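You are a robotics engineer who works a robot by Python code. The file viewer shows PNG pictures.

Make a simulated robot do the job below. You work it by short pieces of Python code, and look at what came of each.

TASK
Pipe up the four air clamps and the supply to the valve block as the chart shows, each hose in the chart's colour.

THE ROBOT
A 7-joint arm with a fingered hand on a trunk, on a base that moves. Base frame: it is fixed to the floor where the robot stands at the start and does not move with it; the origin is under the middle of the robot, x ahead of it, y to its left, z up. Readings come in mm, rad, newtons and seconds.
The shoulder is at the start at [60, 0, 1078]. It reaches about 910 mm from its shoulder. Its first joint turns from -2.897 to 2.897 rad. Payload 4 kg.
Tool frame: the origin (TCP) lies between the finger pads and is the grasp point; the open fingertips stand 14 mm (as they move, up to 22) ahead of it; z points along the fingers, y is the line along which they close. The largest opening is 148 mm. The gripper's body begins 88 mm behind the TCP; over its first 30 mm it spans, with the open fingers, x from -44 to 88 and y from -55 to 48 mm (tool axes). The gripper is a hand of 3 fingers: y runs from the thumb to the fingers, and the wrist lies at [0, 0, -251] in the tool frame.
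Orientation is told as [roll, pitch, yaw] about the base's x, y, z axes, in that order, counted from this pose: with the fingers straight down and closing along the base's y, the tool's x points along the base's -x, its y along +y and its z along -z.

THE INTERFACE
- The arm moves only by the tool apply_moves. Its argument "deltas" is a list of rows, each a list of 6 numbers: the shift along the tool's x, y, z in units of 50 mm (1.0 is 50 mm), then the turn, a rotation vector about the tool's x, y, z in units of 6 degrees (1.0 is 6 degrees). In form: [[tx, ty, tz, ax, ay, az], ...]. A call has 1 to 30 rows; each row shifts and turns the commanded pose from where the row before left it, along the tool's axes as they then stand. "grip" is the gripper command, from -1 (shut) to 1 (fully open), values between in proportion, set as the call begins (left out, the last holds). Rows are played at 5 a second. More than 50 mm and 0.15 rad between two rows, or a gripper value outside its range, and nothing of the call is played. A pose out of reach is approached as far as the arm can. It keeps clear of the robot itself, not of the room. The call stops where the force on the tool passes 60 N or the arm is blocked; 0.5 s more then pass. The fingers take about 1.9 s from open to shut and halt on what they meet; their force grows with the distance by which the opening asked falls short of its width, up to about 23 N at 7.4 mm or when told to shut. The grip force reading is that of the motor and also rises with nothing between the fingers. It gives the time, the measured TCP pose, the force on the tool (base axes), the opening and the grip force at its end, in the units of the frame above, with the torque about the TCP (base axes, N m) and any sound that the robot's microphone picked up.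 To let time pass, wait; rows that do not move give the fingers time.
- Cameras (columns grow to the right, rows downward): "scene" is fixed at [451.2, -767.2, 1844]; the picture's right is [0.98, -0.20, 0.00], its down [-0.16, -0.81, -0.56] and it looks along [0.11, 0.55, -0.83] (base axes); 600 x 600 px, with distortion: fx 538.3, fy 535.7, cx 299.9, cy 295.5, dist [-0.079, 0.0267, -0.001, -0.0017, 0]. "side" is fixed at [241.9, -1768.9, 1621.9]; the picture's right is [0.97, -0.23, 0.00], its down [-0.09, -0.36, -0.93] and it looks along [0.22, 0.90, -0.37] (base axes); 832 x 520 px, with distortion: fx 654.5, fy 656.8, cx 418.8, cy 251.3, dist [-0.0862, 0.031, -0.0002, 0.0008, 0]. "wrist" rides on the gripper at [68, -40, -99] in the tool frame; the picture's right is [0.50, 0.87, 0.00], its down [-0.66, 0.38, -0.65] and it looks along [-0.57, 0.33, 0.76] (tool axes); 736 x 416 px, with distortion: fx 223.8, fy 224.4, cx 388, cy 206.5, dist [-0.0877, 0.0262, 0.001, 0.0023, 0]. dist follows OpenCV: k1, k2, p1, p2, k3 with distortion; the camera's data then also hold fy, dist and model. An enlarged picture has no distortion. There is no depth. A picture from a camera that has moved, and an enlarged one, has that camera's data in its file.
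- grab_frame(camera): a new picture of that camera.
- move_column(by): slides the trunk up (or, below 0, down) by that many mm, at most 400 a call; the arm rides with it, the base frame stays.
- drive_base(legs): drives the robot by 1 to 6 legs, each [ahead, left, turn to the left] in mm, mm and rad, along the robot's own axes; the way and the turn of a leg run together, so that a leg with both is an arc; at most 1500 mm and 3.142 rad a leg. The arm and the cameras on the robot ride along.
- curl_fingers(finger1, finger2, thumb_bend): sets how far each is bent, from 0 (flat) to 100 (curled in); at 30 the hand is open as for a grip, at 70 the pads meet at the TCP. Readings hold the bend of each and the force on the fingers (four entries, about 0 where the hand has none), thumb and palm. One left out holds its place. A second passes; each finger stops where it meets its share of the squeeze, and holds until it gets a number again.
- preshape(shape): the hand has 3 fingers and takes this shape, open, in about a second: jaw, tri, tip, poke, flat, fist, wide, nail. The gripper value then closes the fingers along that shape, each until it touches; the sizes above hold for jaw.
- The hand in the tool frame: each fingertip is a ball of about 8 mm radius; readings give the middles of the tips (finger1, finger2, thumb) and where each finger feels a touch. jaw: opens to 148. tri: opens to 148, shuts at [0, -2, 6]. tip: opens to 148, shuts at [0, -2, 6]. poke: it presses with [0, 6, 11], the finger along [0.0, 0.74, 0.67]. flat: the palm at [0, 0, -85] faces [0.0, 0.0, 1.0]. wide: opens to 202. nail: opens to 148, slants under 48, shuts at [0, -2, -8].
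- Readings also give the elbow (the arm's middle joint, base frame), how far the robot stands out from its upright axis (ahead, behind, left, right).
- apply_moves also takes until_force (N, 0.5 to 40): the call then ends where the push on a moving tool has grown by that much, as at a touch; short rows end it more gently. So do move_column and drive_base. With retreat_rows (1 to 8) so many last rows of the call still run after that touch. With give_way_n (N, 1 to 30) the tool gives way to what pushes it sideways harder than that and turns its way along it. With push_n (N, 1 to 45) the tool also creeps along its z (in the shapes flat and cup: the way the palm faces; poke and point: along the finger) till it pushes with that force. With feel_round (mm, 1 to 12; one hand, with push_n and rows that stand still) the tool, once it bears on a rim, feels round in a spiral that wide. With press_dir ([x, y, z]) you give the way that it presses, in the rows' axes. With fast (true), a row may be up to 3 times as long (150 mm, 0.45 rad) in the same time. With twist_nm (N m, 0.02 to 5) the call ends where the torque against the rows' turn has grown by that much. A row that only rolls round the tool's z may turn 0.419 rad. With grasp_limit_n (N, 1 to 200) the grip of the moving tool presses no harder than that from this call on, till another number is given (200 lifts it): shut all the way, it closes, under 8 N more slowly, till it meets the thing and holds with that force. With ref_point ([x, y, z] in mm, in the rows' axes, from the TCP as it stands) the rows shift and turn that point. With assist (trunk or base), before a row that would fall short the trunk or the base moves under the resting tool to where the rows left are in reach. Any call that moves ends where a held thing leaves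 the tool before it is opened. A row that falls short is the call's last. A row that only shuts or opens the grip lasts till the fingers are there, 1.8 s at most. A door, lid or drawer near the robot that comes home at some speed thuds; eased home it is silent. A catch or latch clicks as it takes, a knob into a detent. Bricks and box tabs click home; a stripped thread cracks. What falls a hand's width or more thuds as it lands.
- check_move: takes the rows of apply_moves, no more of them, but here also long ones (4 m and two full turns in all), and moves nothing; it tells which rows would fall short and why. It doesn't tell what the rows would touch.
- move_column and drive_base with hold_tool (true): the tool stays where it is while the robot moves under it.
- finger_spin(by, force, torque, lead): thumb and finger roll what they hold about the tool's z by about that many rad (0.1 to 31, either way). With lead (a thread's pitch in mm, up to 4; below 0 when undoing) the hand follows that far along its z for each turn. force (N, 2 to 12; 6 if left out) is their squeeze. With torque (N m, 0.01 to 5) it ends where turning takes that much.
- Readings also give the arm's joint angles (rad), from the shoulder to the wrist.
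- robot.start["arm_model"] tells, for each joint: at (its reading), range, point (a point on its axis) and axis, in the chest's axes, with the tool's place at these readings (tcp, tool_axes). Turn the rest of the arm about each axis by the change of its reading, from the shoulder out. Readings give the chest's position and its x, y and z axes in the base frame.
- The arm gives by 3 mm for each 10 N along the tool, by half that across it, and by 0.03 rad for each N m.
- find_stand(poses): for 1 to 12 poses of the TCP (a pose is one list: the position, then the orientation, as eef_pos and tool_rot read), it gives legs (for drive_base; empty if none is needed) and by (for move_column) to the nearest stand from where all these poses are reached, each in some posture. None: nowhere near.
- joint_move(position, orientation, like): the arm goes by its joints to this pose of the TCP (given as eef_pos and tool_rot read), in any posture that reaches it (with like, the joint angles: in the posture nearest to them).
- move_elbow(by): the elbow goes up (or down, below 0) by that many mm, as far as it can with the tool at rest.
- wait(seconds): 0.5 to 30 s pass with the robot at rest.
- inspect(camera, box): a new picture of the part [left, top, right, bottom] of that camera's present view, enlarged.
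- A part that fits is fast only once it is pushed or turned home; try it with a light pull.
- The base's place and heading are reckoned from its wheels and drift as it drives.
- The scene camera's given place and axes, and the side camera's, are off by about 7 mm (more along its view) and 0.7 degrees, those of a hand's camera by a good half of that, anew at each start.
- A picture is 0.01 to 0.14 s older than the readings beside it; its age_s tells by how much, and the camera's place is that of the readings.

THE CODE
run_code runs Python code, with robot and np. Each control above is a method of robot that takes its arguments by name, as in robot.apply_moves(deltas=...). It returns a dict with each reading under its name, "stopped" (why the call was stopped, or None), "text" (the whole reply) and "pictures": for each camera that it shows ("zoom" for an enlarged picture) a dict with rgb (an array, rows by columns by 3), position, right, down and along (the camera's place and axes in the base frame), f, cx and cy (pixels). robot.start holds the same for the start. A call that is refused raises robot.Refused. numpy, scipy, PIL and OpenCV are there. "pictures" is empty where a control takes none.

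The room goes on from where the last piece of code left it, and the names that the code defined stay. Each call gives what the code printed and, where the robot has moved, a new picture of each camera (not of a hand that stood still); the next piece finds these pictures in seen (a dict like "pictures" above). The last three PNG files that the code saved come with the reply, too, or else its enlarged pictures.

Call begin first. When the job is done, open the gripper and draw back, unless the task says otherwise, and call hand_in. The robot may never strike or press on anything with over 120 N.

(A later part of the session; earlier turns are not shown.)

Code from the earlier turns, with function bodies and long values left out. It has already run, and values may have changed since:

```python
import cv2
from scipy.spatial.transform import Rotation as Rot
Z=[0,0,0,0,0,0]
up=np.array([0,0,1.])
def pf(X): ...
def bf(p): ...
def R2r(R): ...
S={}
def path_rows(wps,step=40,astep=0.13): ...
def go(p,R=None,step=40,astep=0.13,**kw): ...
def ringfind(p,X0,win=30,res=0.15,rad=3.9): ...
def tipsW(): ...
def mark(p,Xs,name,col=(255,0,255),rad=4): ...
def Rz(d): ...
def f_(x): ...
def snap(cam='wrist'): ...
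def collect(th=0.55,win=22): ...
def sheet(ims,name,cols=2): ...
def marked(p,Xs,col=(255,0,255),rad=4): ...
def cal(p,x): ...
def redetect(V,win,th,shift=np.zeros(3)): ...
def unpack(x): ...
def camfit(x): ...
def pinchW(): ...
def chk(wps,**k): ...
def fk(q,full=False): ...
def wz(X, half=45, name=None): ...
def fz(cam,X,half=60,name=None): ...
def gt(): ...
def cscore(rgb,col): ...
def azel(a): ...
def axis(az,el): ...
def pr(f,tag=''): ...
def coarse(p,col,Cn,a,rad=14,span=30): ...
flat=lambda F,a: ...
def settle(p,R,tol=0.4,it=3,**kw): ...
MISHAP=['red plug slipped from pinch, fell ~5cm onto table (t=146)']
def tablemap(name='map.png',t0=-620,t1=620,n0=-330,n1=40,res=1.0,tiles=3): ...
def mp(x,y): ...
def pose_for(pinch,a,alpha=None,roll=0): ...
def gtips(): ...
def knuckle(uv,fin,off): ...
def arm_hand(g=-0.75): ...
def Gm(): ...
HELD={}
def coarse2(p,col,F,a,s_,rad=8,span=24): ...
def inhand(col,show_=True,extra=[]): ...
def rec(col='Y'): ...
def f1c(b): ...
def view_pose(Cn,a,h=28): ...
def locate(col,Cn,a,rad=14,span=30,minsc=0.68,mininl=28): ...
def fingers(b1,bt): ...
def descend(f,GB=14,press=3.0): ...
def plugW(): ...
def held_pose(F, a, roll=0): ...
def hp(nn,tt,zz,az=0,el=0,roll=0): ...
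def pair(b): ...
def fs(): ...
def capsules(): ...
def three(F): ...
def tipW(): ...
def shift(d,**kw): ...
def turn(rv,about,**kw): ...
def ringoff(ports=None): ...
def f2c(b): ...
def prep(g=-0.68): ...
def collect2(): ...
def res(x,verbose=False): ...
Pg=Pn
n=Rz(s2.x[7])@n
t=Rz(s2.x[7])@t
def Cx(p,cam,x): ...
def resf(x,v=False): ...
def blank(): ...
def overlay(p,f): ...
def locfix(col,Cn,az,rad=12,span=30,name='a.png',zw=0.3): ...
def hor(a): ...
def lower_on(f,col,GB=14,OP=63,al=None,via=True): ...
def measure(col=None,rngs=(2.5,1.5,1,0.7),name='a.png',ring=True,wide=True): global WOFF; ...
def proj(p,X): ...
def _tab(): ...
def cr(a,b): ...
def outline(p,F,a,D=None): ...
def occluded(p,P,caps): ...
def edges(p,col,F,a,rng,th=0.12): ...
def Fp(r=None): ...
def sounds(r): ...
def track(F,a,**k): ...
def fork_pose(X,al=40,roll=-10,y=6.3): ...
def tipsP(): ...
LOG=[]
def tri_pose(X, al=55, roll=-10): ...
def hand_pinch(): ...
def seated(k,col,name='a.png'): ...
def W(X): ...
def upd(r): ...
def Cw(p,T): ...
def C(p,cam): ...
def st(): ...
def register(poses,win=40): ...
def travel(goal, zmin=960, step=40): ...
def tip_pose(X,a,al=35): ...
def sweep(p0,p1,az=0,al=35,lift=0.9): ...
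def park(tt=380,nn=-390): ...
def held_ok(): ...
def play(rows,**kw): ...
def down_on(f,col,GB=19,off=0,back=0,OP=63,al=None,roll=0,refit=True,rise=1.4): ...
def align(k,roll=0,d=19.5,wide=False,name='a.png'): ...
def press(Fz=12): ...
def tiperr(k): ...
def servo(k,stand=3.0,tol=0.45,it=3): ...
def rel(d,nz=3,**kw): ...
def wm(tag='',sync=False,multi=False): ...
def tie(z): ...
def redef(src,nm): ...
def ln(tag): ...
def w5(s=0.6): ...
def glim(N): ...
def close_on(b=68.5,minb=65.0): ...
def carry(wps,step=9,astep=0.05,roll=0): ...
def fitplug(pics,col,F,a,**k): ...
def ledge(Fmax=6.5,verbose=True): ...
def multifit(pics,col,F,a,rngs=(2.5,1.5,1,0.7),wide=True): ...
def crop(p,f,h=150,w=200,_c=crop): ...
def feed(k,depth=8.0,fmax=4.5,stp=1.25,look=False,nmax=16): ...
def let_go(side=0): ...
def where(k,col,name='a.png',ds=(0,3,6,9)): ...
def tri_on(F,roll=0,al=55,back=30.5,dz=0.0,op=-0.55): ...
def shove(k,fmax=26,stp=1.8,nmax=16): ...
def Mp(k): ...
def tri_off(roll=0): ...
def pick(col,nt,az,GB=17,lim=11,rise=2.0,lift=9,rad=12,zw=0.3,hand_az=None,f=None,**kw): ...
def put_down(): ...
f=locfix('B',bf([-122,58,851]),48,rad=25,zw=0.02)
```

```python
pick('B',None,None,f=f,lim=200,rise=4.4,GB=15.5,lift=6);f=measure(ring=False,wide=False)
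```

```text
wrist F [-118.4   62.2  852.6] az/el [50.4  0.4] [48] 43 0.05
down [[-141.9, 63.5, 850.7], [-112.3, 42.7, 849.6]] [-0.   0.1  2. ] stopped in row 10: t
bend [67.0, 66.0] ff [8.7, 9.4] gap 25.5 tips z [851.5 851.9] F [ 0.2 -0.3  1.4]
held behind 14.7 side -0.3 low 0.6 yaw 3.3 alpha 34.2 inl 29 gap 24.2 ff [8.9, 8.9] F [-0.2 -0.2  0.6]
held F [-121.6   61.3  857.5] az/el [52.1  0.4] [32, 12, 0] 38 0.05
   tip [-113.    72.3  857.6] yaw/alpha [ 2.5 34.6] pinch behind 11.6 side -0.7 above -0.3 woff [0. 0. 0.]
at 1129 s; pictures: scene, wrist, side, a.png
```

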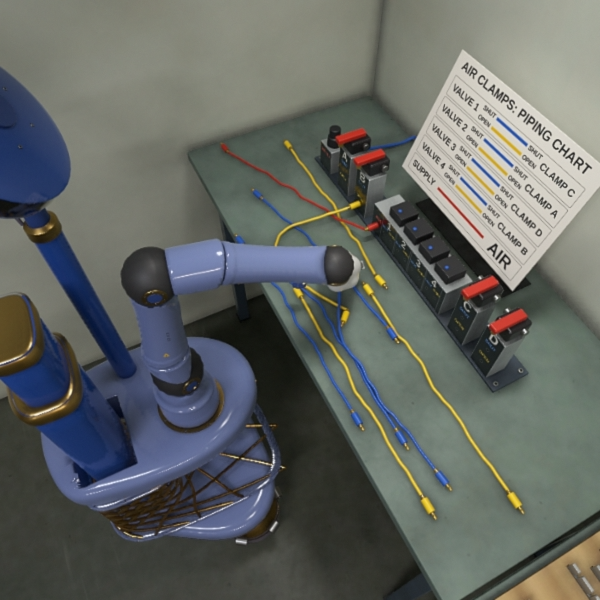

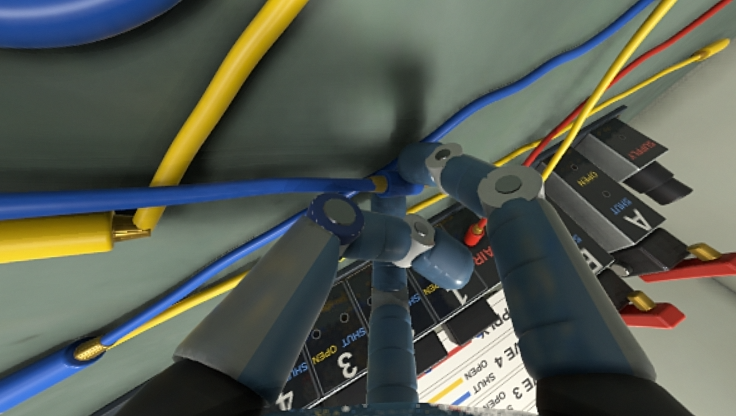

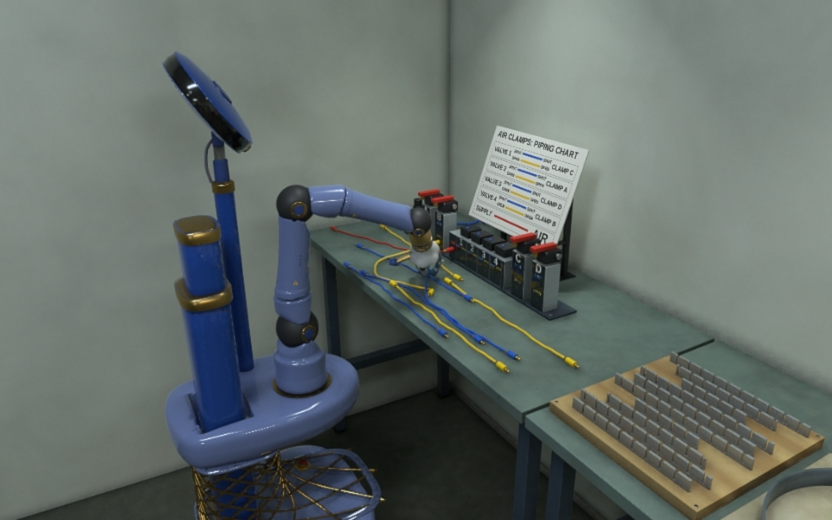

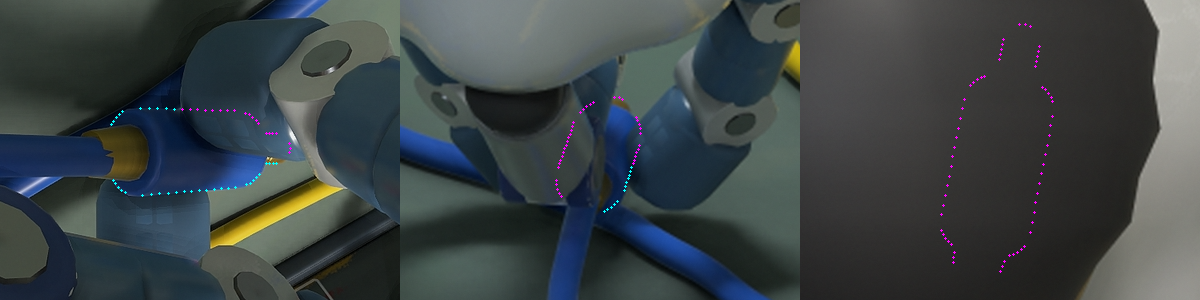

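```python
for w in [(-108,72,868,38,0),(-80,83,876,20,4),(-50,88,882,6,9),(-27,90,884,0,12)]:
    carry([w],step=8);wm(sync=False)
wm(sync=True,multi=True);f=measure(wide=True);print(tiperr('1S').round(1))
```

```text
(-108, 72, 868, 38, 0) F [-0.1 -0.8  0.2] ff [9.0, 9.1] gap 24.2
 behind 13.6 side 0.1 low 0.2 yaw 5.1 alpha 33.7 inl 37 gap 24.2 ff [9.0, 9.1] F [-0.1 -0.8  0.2]
(-80, 83, 876, 20, 4) F [-0.6 -0.6 -0.7] ff [8.9, 9.2] gap 24.2
 behind 13.5 side 0.3 low 0.1 yaw 7.4 alpha 32.6 inl 34 gap 24.2 ff [8.9, 9.2] F [-0.6 -0.6 -0.7]
(-50, 88, 882, 6, 9) F [ 0.   0.8 -0.1] ff [9.1, 9.3] gap 24.5
 behind 12.8 side 0.9 low -0.5 yaw 8.6 alpha 34.2 inl 26 gap 24.5 ff [9.1, 9.3] F [ 0.   0.8 -0.1]
(-27, 90, 884, 0, 12) F [-0.1 -0.5  0.1] ff [9.1, 9.2] gap 24.5
 behind 13.5 side 0.4 low -0.0 yaw 10.1 alpha 32.2 inl 29 gap 24.5 ff [9.1, 9.2] F [-0.1 -0.5  0.1]
 behind 13.5 side 0.3 low 0.1 yaw 10.2 alpha 32.0 inl 30 gap 24.5 ff [9.1, 9.2] F [-0.1 -0.5  0.1]
held F [-27.9  90.4 883.6] az/el [5.4 1.9] [34, 29, 27] 73 0.15
   tip [-13.9  91.7 884.1] yaw/alpha [ 8.1 33.9] pinch behind 11.7 side -0.9 above 0.7 woff [0. 0. 0.]
[-13.9   1.7   0. ]
at 1135 s; pictures: scene, wrist, side, a.png
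```

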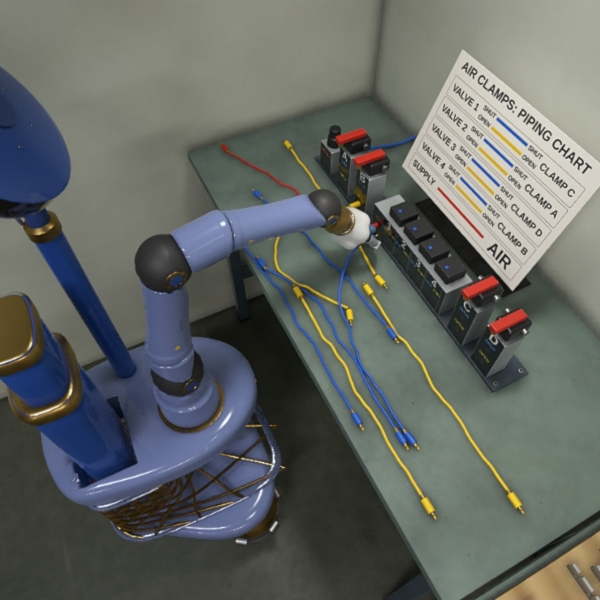

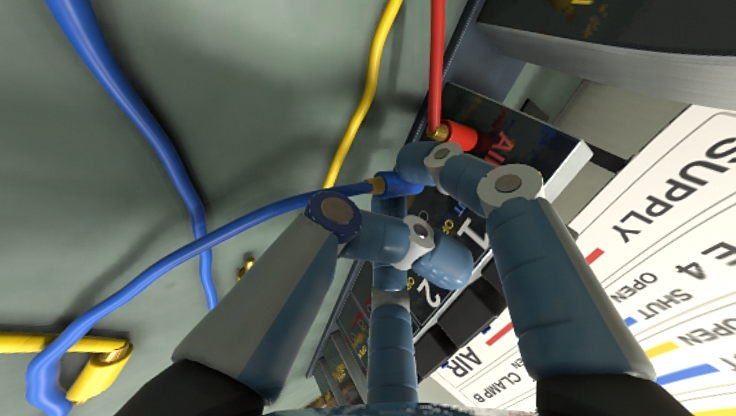

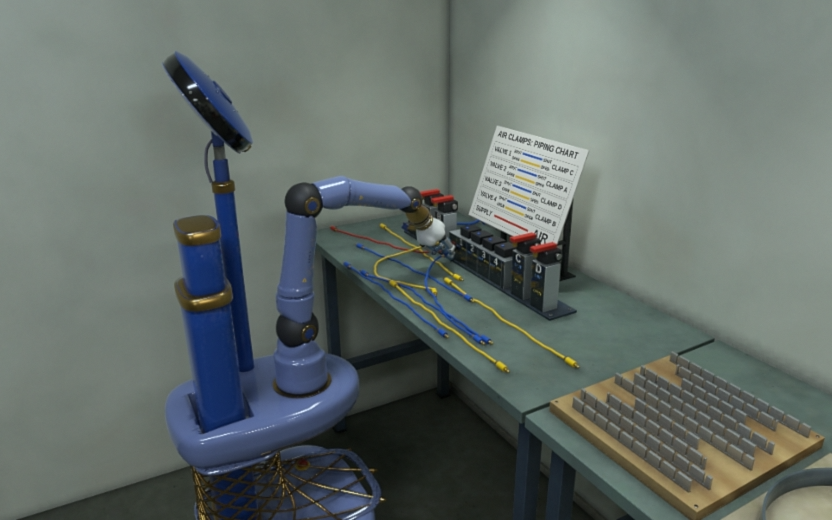

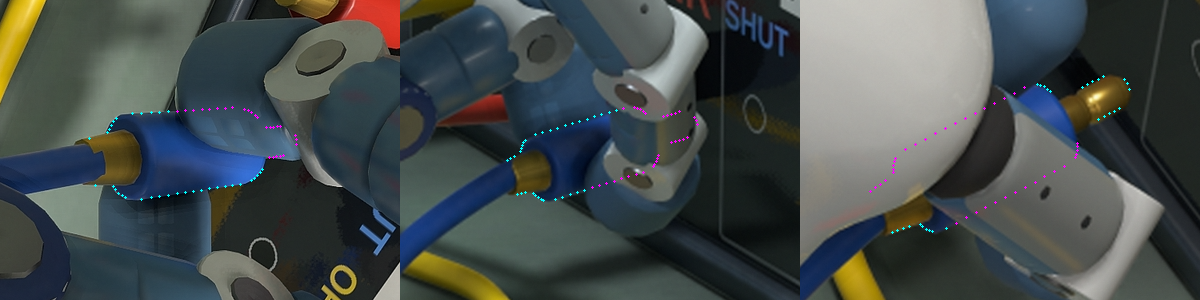

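```python
def square(k,stands=(7,3,2.5,2.5,2.5),tol=0.5,atol=1.5):
    for j,sd in enumerate(stands):
        f=HELD['f'];e=tiperr(k);ang=np.degrees(np.arccos(np.clip(f['a']@n,-1,1)))
        if j>0 and np.hypot(e[1],e[2])<tol and ang<atol and -4.2<e[0]<-1: break
        rv=np.cross(f['a'],n)*(1.0 if ang>1.0 else 0);Q=Rot.from_rotvec(rv).as_matrix();tip=f['F']+14*f['a']
        p1=(Pg[k]-sd*n)+Q@(S['p']-tip)
        upd(robot.apply_moves(deltas=path_rows([(p1,Q@S['R'])],step=3,astep=0.03)+[Z]*2))
        if min(S['r']['finger forces'][:2])<1.5: raise RuntimeError('lost')
        f=measure(wide=False);print('   err',tiperr(k).round(1))
        if f['inl']<40: raise RuntimeError('poor fit')
    return tiperr(k)
square('1S');wm()
```

```text
held F [-20.7  89.6 884.4] az/el [0.3 0.5] [34, 30, 33] 87 0.13
   tip [ -6.7  89.6 884.5] yaw/alpha [ 8.7 33.5] pinch behind 12.2 side 1.0 above 0.6 woff [0. 0. 0.]
   err [-6.7 -0.4  0.5]
held F [-16.8  91.  884. ] az/el [3.4 1.7] [36, 29, 34] 90 0.11
   tip [ -2.8  91.8 884.4] yaw/alpha [11.8 32.9] pinch behind 12.5 side -1.0 above 0.6 woff [0. 0. 0.]
   err [-2.8  1.8  0.4]
held F [-16.6  91.7 886. ] az/el [3.7 2.9] [38, 28, 34] 90 0.12
   tip [ -2.7  92.6 886.7] yaw/alpha [16.3 31.1] pinch behind 12.8 side -0.8 above -0.3 woff [0. 0. 0.]
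   err [-2.7  2.6  2.7]
held F [-16.8  90.3 883.3] az/el [2.9 2.6] [36, 30, 36] 94 0.11
   tip [ -2.8  91.  883.9] yaw/alpha [19.4 28.9] pinch behind 12.2 side -0.8 above 0.5 woff [0. 0. 0.]
   err [-2.8  1.  -0.1]
held F [-16.   90.6 884.5] az/el [1.7 1.3] [38, 30, 34] 97 0.11
   tip [ -2.   91.  884.8] yaw/alpha [21.2 27.5] pinch behind 12.8 side -0.9 above 0.2 woff [-1.1  0.1 -1.3]
   err [-2.   1.   0.8]
 behind 13.2 side 1.0 low -0.1 yaw 22.8 alpha 26.2 inl 39 gap 24.6 ff [9.4, 9.3] F [-0.3  0.  -0.2]
at 1148 s; pictures: scene, wrist, side, a.png
```

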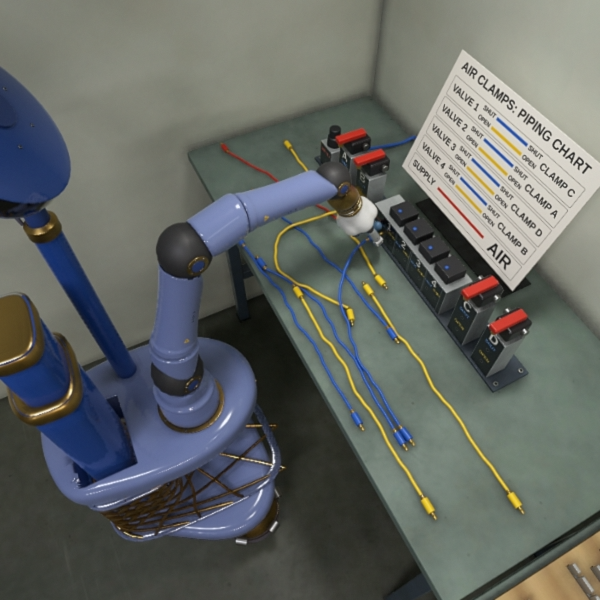

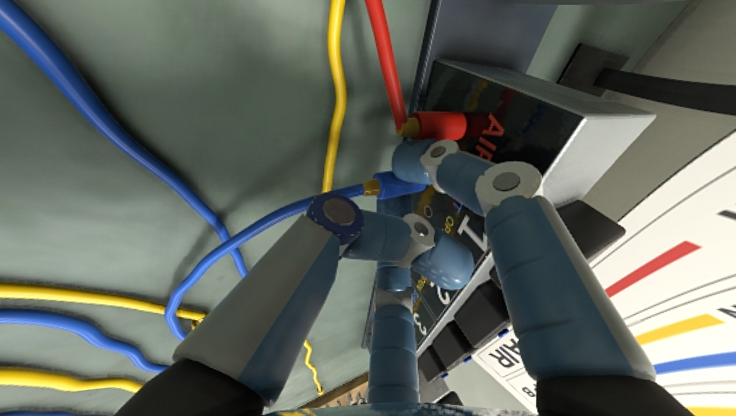

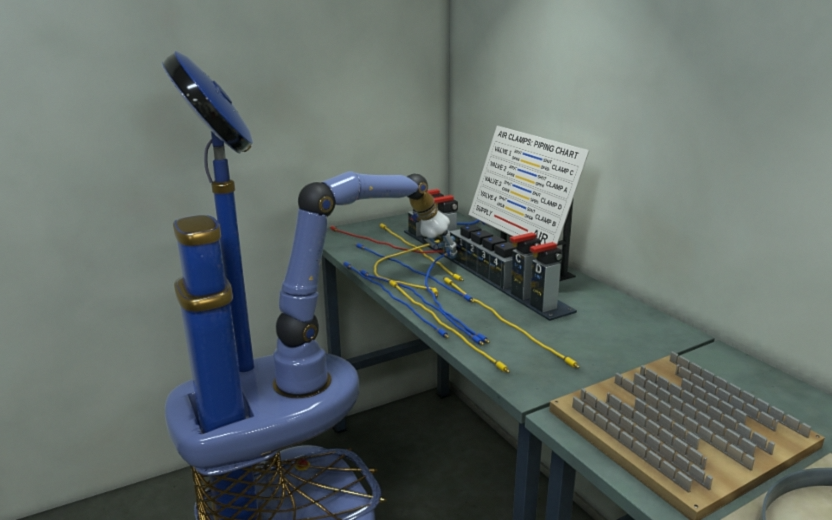

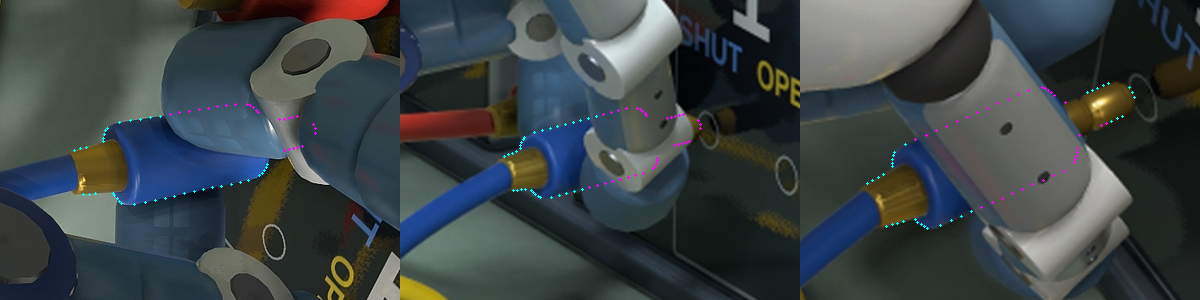

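```python
e=tiperr('1S');rel(-(e[1]+0.2)*t-(e[2]+0.1)*up,nz=0);x=e[0]
for i in range(5):
    rel(n*1.4,nz=2);x+=1.4;print(' x %.1f'%x,'F',Fp().round(1),'M',Mp('1S').round(0),'ff',S['r']['finger forces'][:2])
    if min(S['r']['finger forces'][:2])<1.5 or Fp()[0]<-4: break
wm();f=measure(wide=False);print(tiperr('1S').round(1))
```

```text
x -0.6 F [ 0.1 -0.1 -0.3] M [ -1. -54.  14.] ff [9.3, 9.4]
 x 0.8 F [ 0.1  0.1 -0.4] M [-20.  -8. -25.] ff [9.3, 9.4]
 x 2.2 F [ 0.3 -0.2 -0.4] M [ 12. -46. -13.] ff [9.3, 9.5]
 x 3.6 F [ 0.1 -0.1 -0.8] M [ 22. -22.  13.] ff [9.3, 9.5]
 x 5.0 F [-1.2 -0.3 -0.3] M [-15.   2. -13.] ff [9.3, 9.8]
 behind 12.5 side 0.4 low 0.3 yaw 25.1 alpha 25.4 inl 39 gap 25.2 ff [9.3, 9.8] F [-1.2 -0.3 -0.3]
held F [-10.4  89.5 883.4] az/el [3.5 1.7] [37, 28, 31] 89 0.1
   tip [  3.6  90.4 883.8] yaw/alpha [23.  27.4] pinch behind 12.4 side -2.3 above 0.3 woff [0. 0. 0.]
[ 3.6  0.3 -0.3]
at 1153 s; pictures: scene, wrist, side, a.png
```

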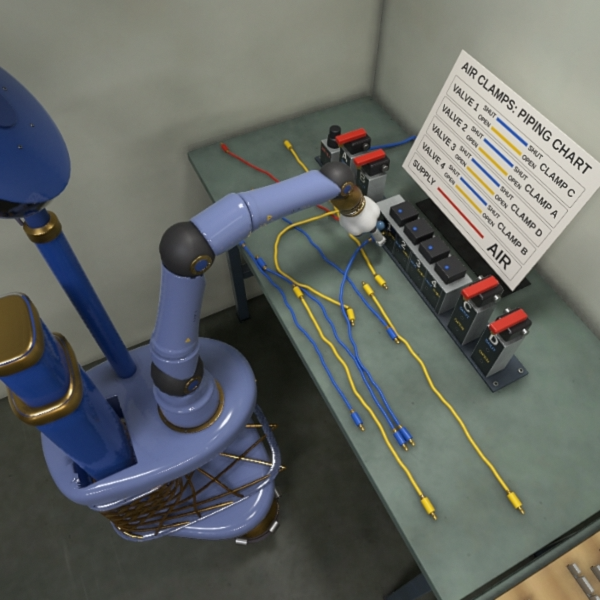

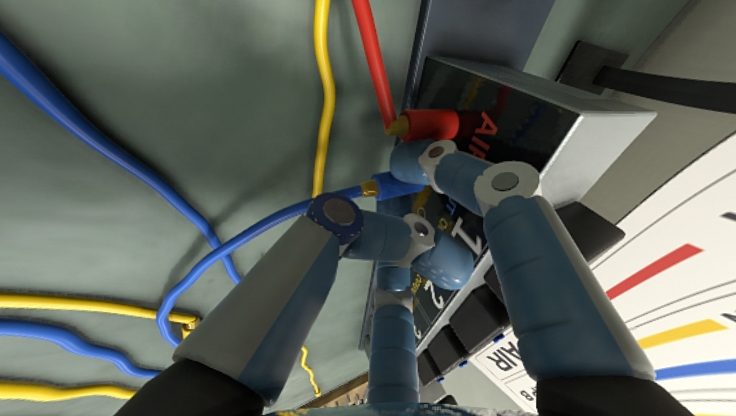

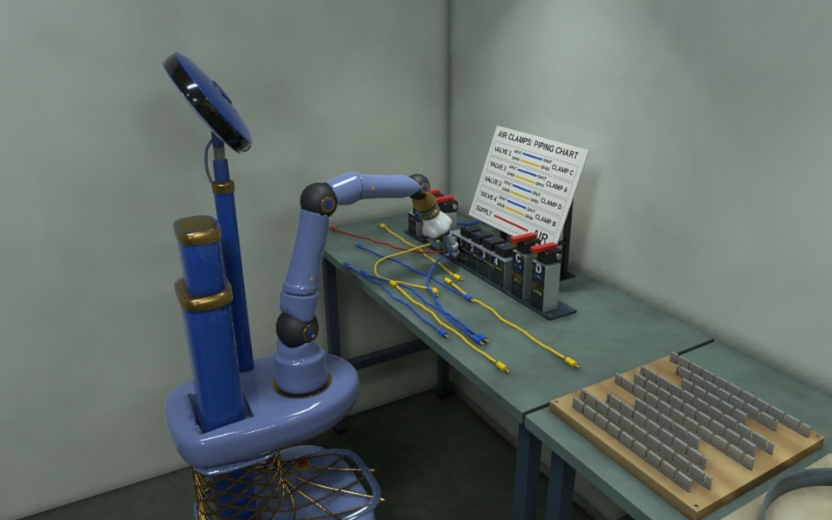

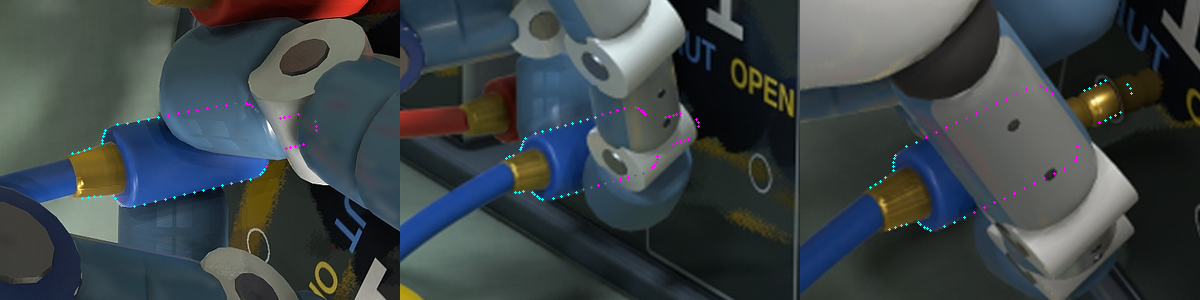

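```python
f=HELD['f'];off=f['F']-12.4*f['a']-S['p']
for i in range(5):
    Q=Rot.from_rotvec(up*np.radians(3)+t*np.radians(-1.0)).as_matrix();M=Mp('1S');lat=np.clip(Fp()[1:]*0.2,-0.4,0.4)*(np.abs(Fp()[1:])>1.0)
    p1=S['p']+off-Q@off+n*1.3+lat[0]*t+lat[1]*up;off=Q@off
    upd(robot.apply_moves(deltas=path_rows([(p1,Q@S['R'])],step=3,astep=0.04)+[Z]*3));wm(' M %s'%Mp('1S').round(0))
    if min(S['r']['finger forces'][:2])<1.5 or Fp()[0]<-6.5: break
wm(sync=True,multi=True);f=measure(wide=False);print(tiperr('1S').round(1))
```

```text
M [-13.  -4.   6.] behind 11.7 side 0.3 low 0.5 yaw 23.7 alpha 27.7 inl 37 gap 23.7 ff [9.2, 9.9] F [-1.8 -1.  -0.5]
 M [-13. -64. -20.] behind 11.0 side 0.1 low 0.7 yaw 20.8 alpha 27.9 inl 35 gap 23.5 ff [9.1, 9.8] F [-2.9 -1.1 -0.9]
 M [ -2. -17. -22.] behind 9.9 side 0.2 low 0.7 yaw 20.7 alpha 26.6 inl 37 gap 24.3 ff [9.3, 9.7] F [-4.9 -1.  -0.3]
 M [  9.   6. -39.] behind 9.2 side 0.0 low 0.9 yaw 18.4 alpha 25.8 inl 36 gap 23.9 ff [9.5, 10.0] F [-6.  -1.2  0.3]
 M [16. 35.  9.] behind 8.6 side -0.0 low 1.2 yaw 17.6 alpha 25.9 inl 36 gap 23.4 ff [9.3, 9.9] F [-6.5 -1.4 -0.5]
 behind 8.7 side -0.1 low 1.3 yaw 17.9 alpha 25.5 inl 38 gap 23.4 ff [9.3, 9.9] F [-6.5 -1.4 -0.5]
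held F [ -8.5  88.6 883.2] az/el [8.4 1.9] [36, 35, 20] 81 0.12
   tip [  5.3  90.7 883.7] yaw/alpha [12.5 30.6] pinch behind 11.0 side -0.3 above -0.8 woff [0. 0. 0.]
[ 5.3  0.6 -0.4]
at 1161 s; pictures: scene, wrist, side, a.png
```

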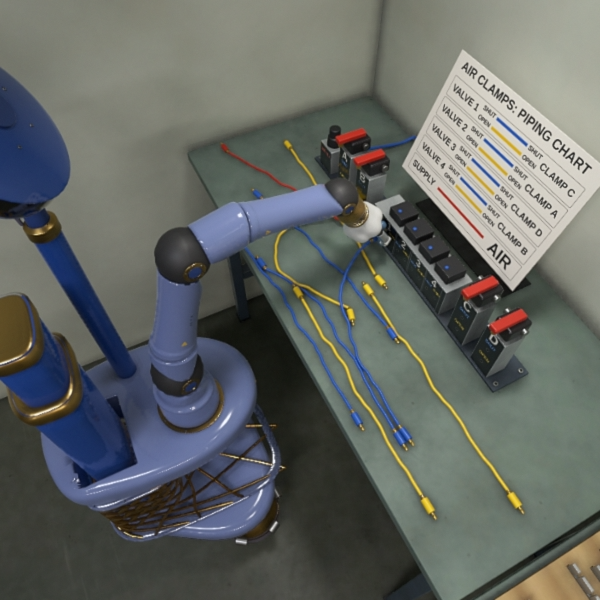

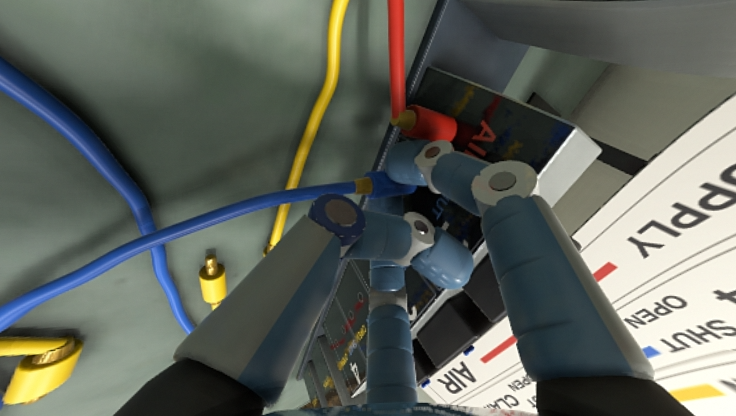

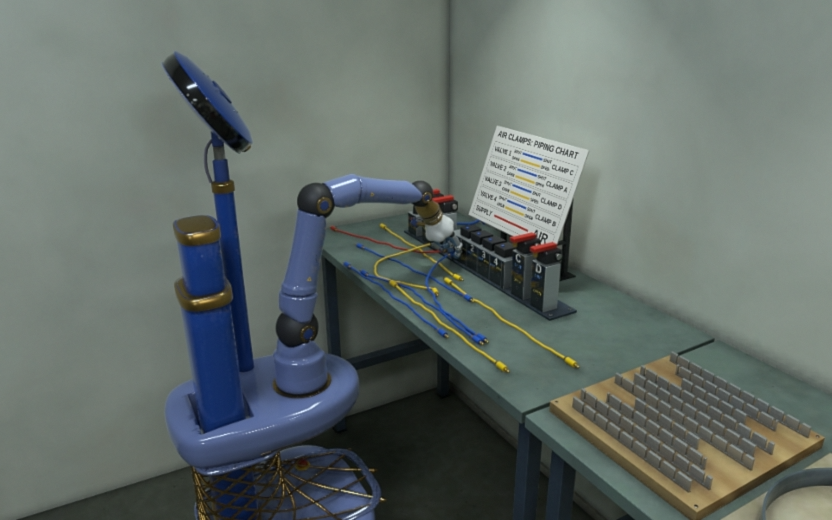

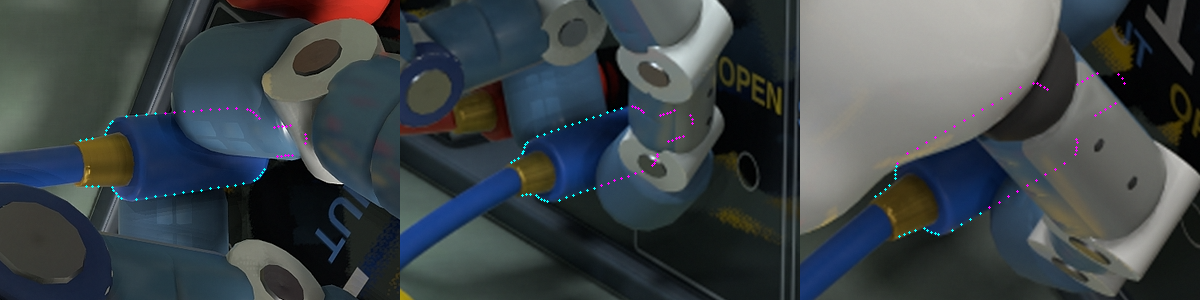

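```python
for i in range(3):
    rel(t*1.2+up*0.2,nz=3);wm(' M %s'%Mp('1S').round(0))
f=measure(wide=False);print(tiperr('1S').round(1))
```

```text
M [ 9. -7.  5.] behind 8.5 side -0.2 low 1.2 yaw 15.8 alpha 25.8 inl 37 gap 23.4 ff [9.0, 10.2] F [-6.1 -2.  -0.5]
 M [30.  1. 46.] behind 9.2 side -0.5 low 1.2 yaw 11.0 alpha 27.3 inl 36 gap 24.6 ff [8.7, 10.7] F [-3.2 -2.1 -0.8]
 M [ 12.  11. -13.] behind 9.8 side -0.7 low 1.0 yaw 6.9 alpha 27.1 inl 36 gap 25.1 ff [8.5, 10.8] F [-2.4 -2.2 -0. ]
held F [ -6.1  90.4 883.4] az/el [0.5 0.8] [37, 36, 14] 74 0.13
   tip [  7.9  90.5 883.6] yaw/alpha [ 4.5 30.3] pinch behind 12.1 side -1.6 above -0.7 woff [0. 0. 0.]
[ 7.9  0.5 -0.5]
at 1166 s; pictures: scene, wrist, side, a.png
```

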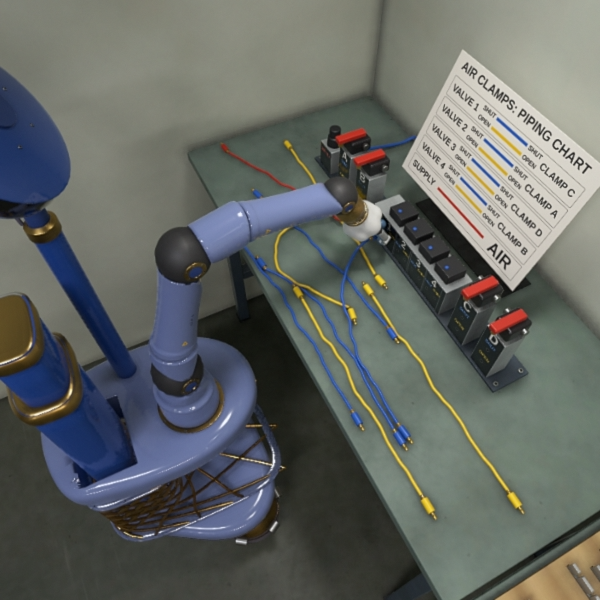

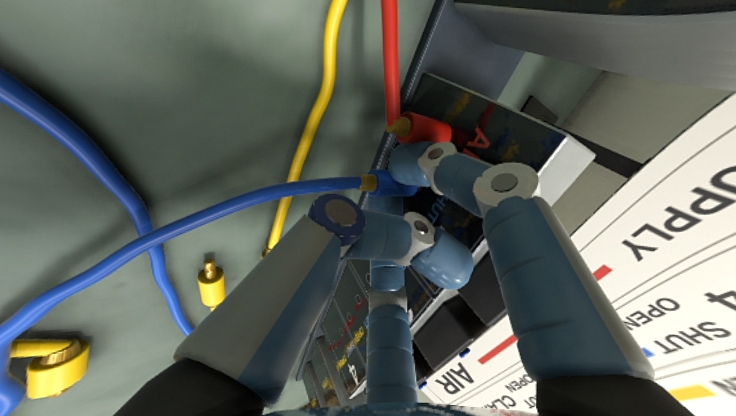

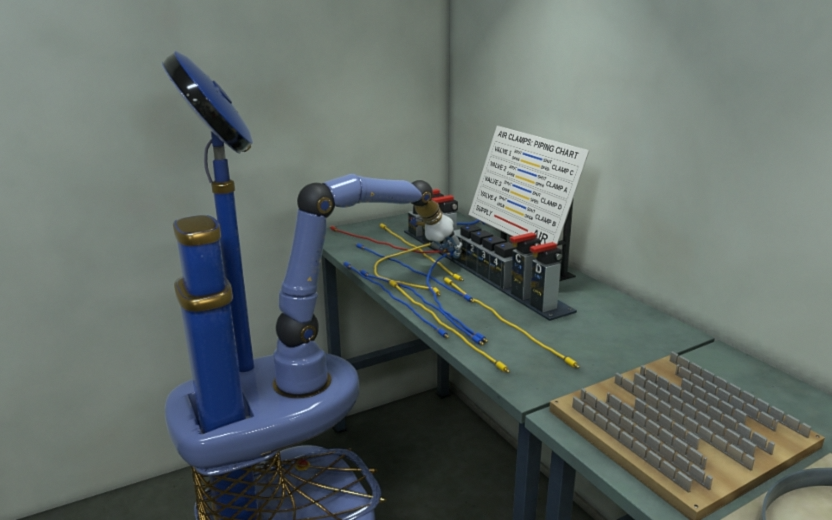

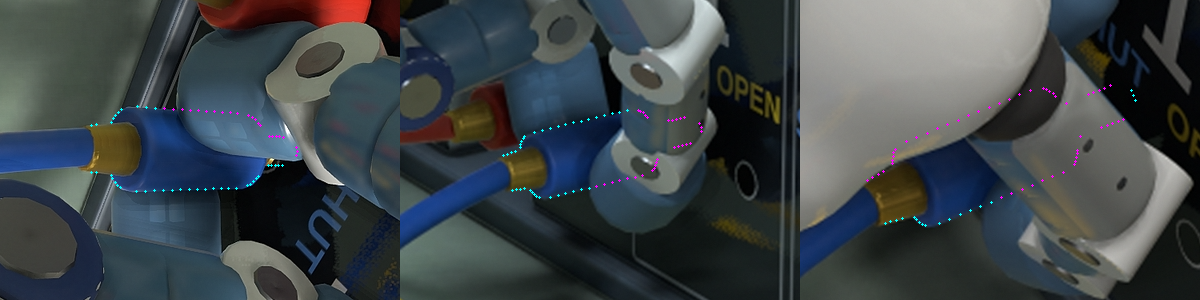

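```python
rel(-n*1.5);S['holding']=False;pair(64.5);w5();print('open',Fp().round(1),S['r']['finger forces'][:2])
q=pf(Pg['1S']);X=bf([-6.1-32.5,q[1],q[2]])
P=pose_for(X+up*0.8,n,37,12);go(*P,step=4,astep=0.05);w5();print('back',tipsP().round(1),Fp().round(1))
f=where('1S','B',name='b.png',ds=(4,6,8,10))
pair(70);w5();fs();print(tipsP().round(1),Fp().round(1))
sheet([cv2.resize(z['rgb'],(600,450)) for z in (fz('side',X,40),fz('scene',X,45),wz(X,40))],'a.png',3)
```

```text
open [ 0.2 -2.8  0.6] [1.4, 1.3]
back [-34.9  90.1 885.4] [-0.4 -0.  -0.1]
1S F [ -7.7  89.  884.6] az/el [ 5.8 -5.2] [41, 11] 44 0.1
G tips [[9.3, 5.1, 7.0], [-9.9, 4.1, 7.1], [-0.2, 28.3, -40.6]] ff [7.0, 7.4] 0.0 touch [[4.9, 6.9, 13.9], [-5.8, 6.1, 12.8], None]
[-37.8  91.6 882.5] [ 1.6 -0.2  0.2]
at 1176 s; pictures: scene, wrist, side, b.png, a.png
```

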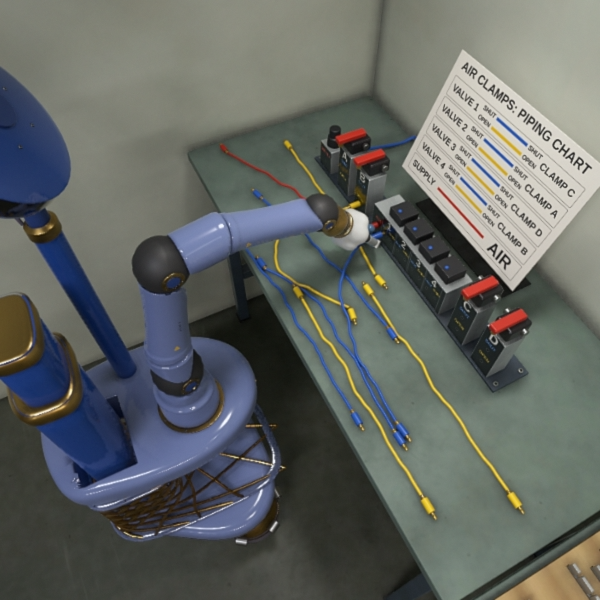

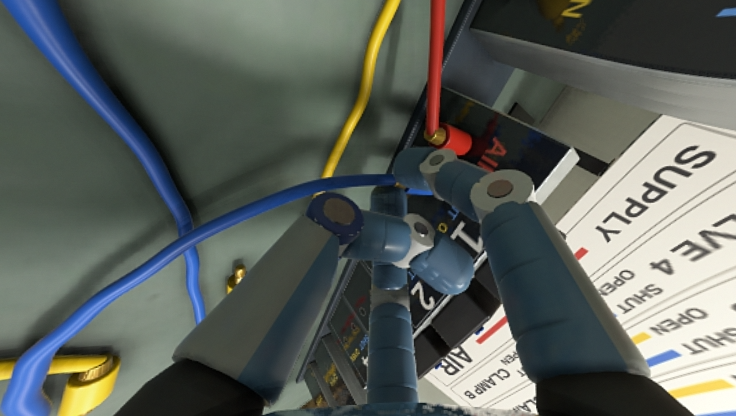

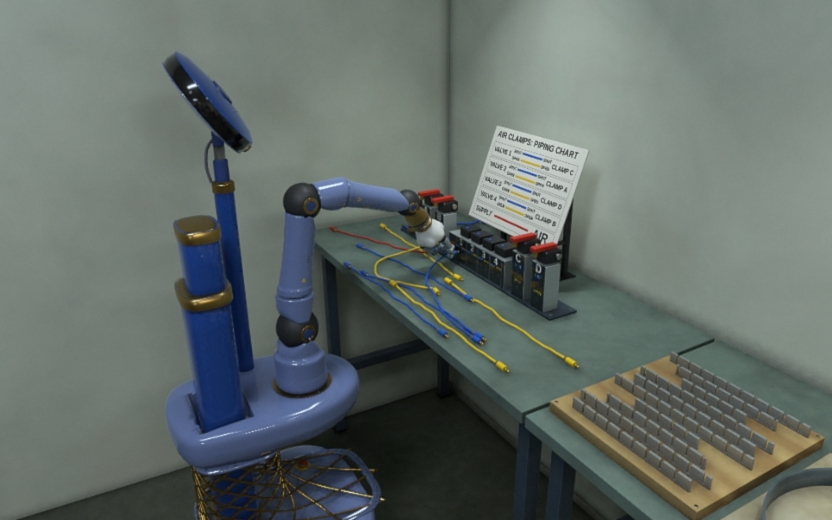

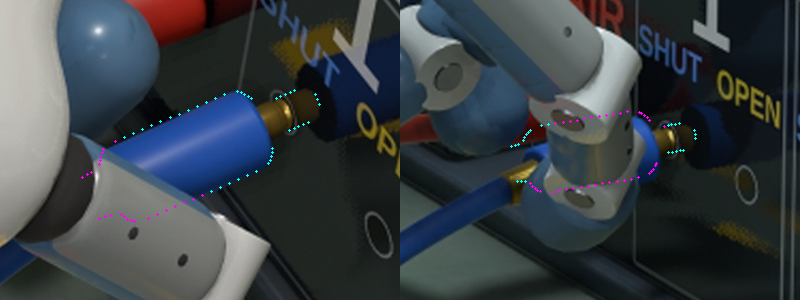

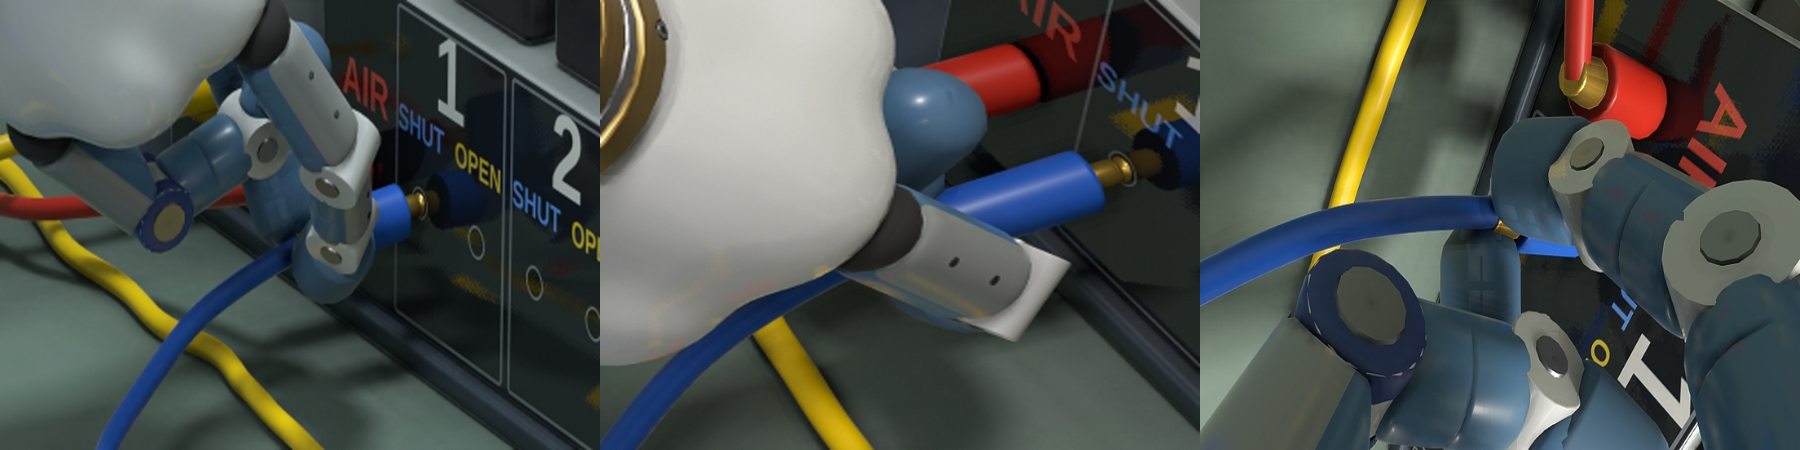

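```python
def push2(k,Ft0=0,fmax=18,nmax=18,stp=1.6):
    nl=len(LOG);lat=np.zeros(2);x=0
    for i in range(nmax):
        rel(n*stp+lat[0]*t+lat[1]*up,nz=3);x+=stp;Fv=Fp();T=pf(tipsW()[:2])-pf(Pg[k])
        print('  x %.1f F'%x,Fv.round(1),'M',Mp(k)[1:].round(0),'tips',T.round(1).tolist(),'ff',S['r']['finger forces'][:2])
        if len(LOG)>nl: return True
        if -Fv[0]>fmax or T[:,0].max()>-17: break
        d=Fv[1:]-[Ft0,0];lat=np.clip(d*0.35,-0.7,0.7)*(np.abs(d)>0.5)
    return False
ok=push2('1S',Ft0=-1.0);print(ok);f=where('1S','B')
```

```text
x 1.6 F [-1.3 -0.8 -0.3] M [-28.  67.] tips [[-37.5, 10.6, 0.5], [-36.8, -8.1, -3.3]] ff [7.2, 8.5]
  x 3.2 F [-3.2 -0.3  0. ] M [16. 10.] tips [[-37.9, 11.3, -0.9], [-36.9, -7.6, -4.8]] ff [7.5, 9.2]
  x 4.8 F [-4.6 -0.5 -0.1] M [33. 68.] tips [[-36.1, 11.0, -0.0], [-37.2, -8.5, -4.2]] ff [7.9, 9.7]
  x 6.4 F [-9.  -2.2  0.3] M [ 44. 105.] tips [[-36.1, 11.9, 0.9], [-37.5, -6.0, -3.9]] ff [7.4, 11.7]
  x 8.0 F [-12.1  -1.7   0.1] M [ 58. 101.] tips [[-35.0, 9.8, -0.9], [-36.8, -7.4, -4.4]] ff [10.2, 11.0]
  x 9.6 F [-14.8   0.4   0.4] M [85. 12.] tips [[-35.9, 10.3, 0.1], [-36.3, -7.5, -4.4]] ff [11.9, 11.3]
  x 11.2 F [-16.   -0.8   0.3] M [67. 35.] tips [[-36.2, 9.2, -0.5], [-36.6, -9.2, -4.2]] ff [11.7, 12.6]
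  x 12.8 F [-16.1  -2.5   2.1] M [96. 98.] tips [[-24.3, 10.7, 6.4], [-35.8, -6.7, -4.7]] ff [4.0, 13.5]
  x 14.4 F [-11.8  -3.5   1.4] M [37. 63.] tips [[-22.7, 7.4, 9.1], [-34.6, -9.9, -3.5]] ff [1.2, 12.8]
  x 16.0 F [-12.3  -2.6   2.8] M [56. 23.] tips [[-18.1, 6.8, 9.4], [-33.5, -10.9, -2.5]] ff [4.1, 9.6]
  x 17.6 F [-10.8  -4.4   3.1] M [ 87. 124.] tips [[-15.5, 4.4, 12.1], [-34.0, -8.5, -0.7]] ff [2.5, 12.6]
False
1S F [ -3.1  90.8 883.3] az/el [-3.5  2.9] [14, 12] 24 0.05
at 1188 s; pictures: scene, wrist, side, a.png
```

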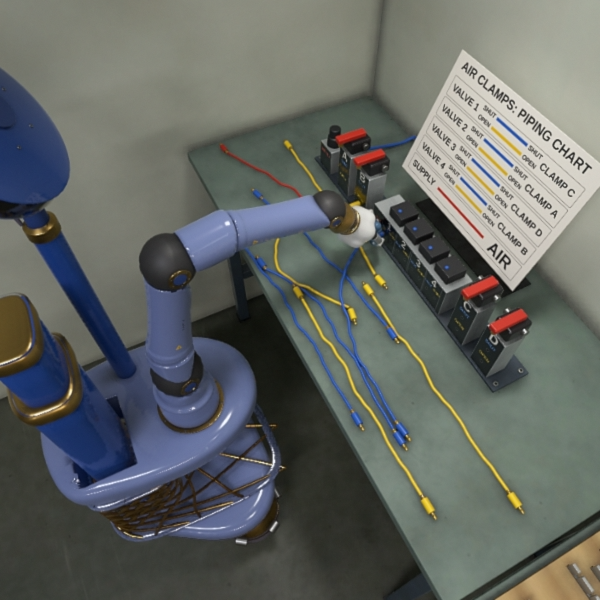

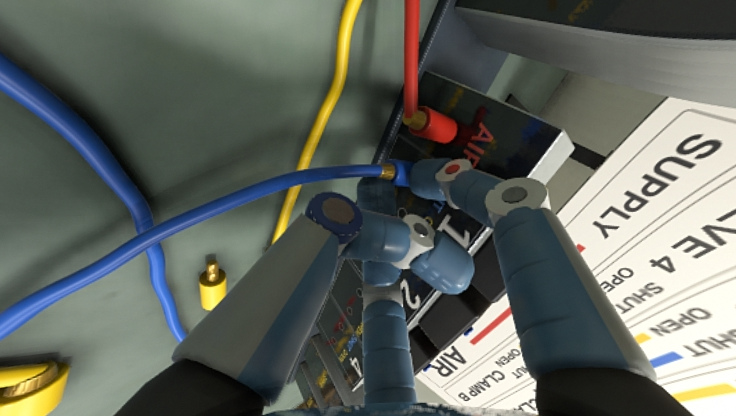

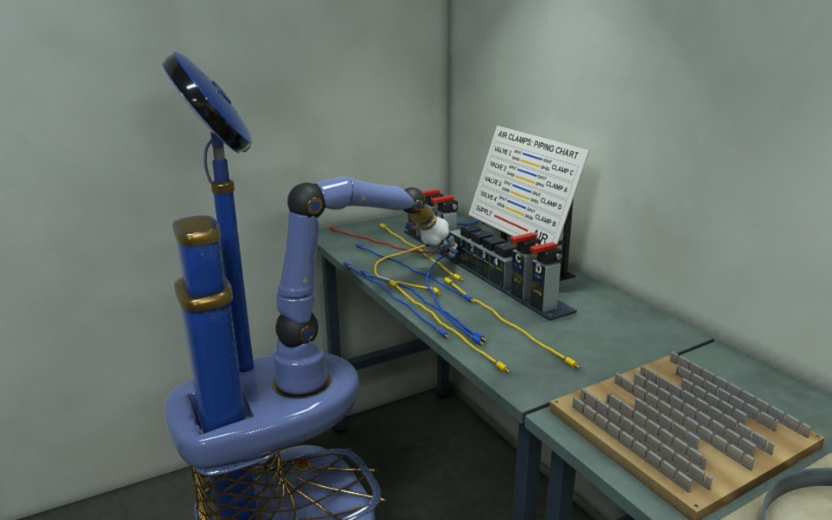

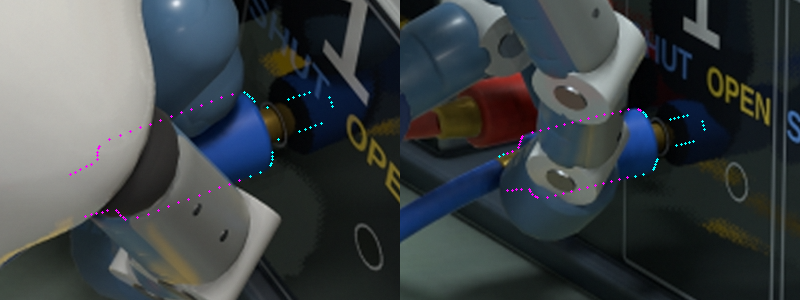

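```python
def Mavg(k,m=3):
    Ms=[Mp(k)]
    for i in range(m-1): w5(0.5);Ms.append(Mp(k))
    return np.mean(Ms,0)
def nest(k,gap,roll,al=40,dz=1.2,dt=0):
    q=pf(Pg[k]);X=bf([-gap-33.5,q[1]+dt,q[2]+dz]);go(*pose_for(X,n,al,roll),step=4,astep=0.05);w5()
    pair(70);T=[]
    for i in range(3): rel(up*0.001,nz=1);T.append(pf(tipsW()[:2])-q)
    T=np.mean(T,0);print('nest tips',T.round(1).tolist(),'F',Fp().round(1),'ff',S['r']['finger forces'][:2]);return T
rel(-n*8);pair(64.5);rel(-n*6)
T=nest('1S',3.5,12)
def push2(k,M0=(0,0),fhold=14.5,nmax=22):
    nl=len(LOG);x=0
    for i in range(nmax):
        Fv=Fp();M=Mavg(k,2 if Fv[0]<-6 else 1)[1:]-M0;lat=np.clip(np.array([-M[1],M[0]])/110,-0.7,0.7)*(Fv[0]<-4)
        stp=np.clip((fhold+Fv[0])/2.0,-0.5,1.8)
        rel(n*stp+lat[0]*t+lat[1]*up,nz=3);x+=stp;T=pf(tipsW()[:2])-pf(Pg[k])
        print('  x %.1f F'%x,Fp().round(1),'Merr',M.round(0),'tips',T.round(1).tolist(),'ff',S['r']['finger forces'][:2])
        if len(LOG)>nl: return True
        if T[:,0].max()>-24: break
    return False
ok=push2('1S',M0=np.array([0,35]),nmax=14);print(ok);f=where('1S','B')
```

```text
nest tips [[-34.9, 8.9, 3.2], [-34.8, -10.7, -1.4]] F [ 0.5 -0.7  3.2] ff [7.5, 8.1]
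  x 1.8 F [-2.3 -1.2  3.9] Merr [115. -11.] tips [[-36.5, 9.1, 1.8], [-35.2, -10.9, -1.4]] ff [7.8, 8.6]
  x 3.6 F [-4.4 -0.7  0.6] Merr [145. -13.] tips [[-33.4, 10.8, 5.0], [-32.5, -10.8, -0.3]] ff [8.6, 10.1]
  x 5.4 F [-4.6 -1.1  1.1] Merr [ 54. -24.] tips [[-35.0, 7.5, 2.6], [-34.0, -11.9, -1.1]] ff [7.9, 9.7]
  x 7.2 F [-10.   -0.2  -0.8] Merr [75.  3.] tips [[-31.0, 7.6, 4.7], [-32.6, -10.2, -0.3]] ff [9.2, 10.6]
  !! heard snap at 1202.4
  x 9.0 F [-8.9 -0.4 -1.1] Merr [ -7. -30.] tips [[-30.4, 7.8, 3.8], [-30.4, -9.7, -1.8]] ff [9.6, 10.5]
True
1S F [ -0.1  90.4 883.6] az/el [-1.4  1.4] [27, 13] 39 0.07
at 1202 s; pictures: scene, wrist, side, a.png
```

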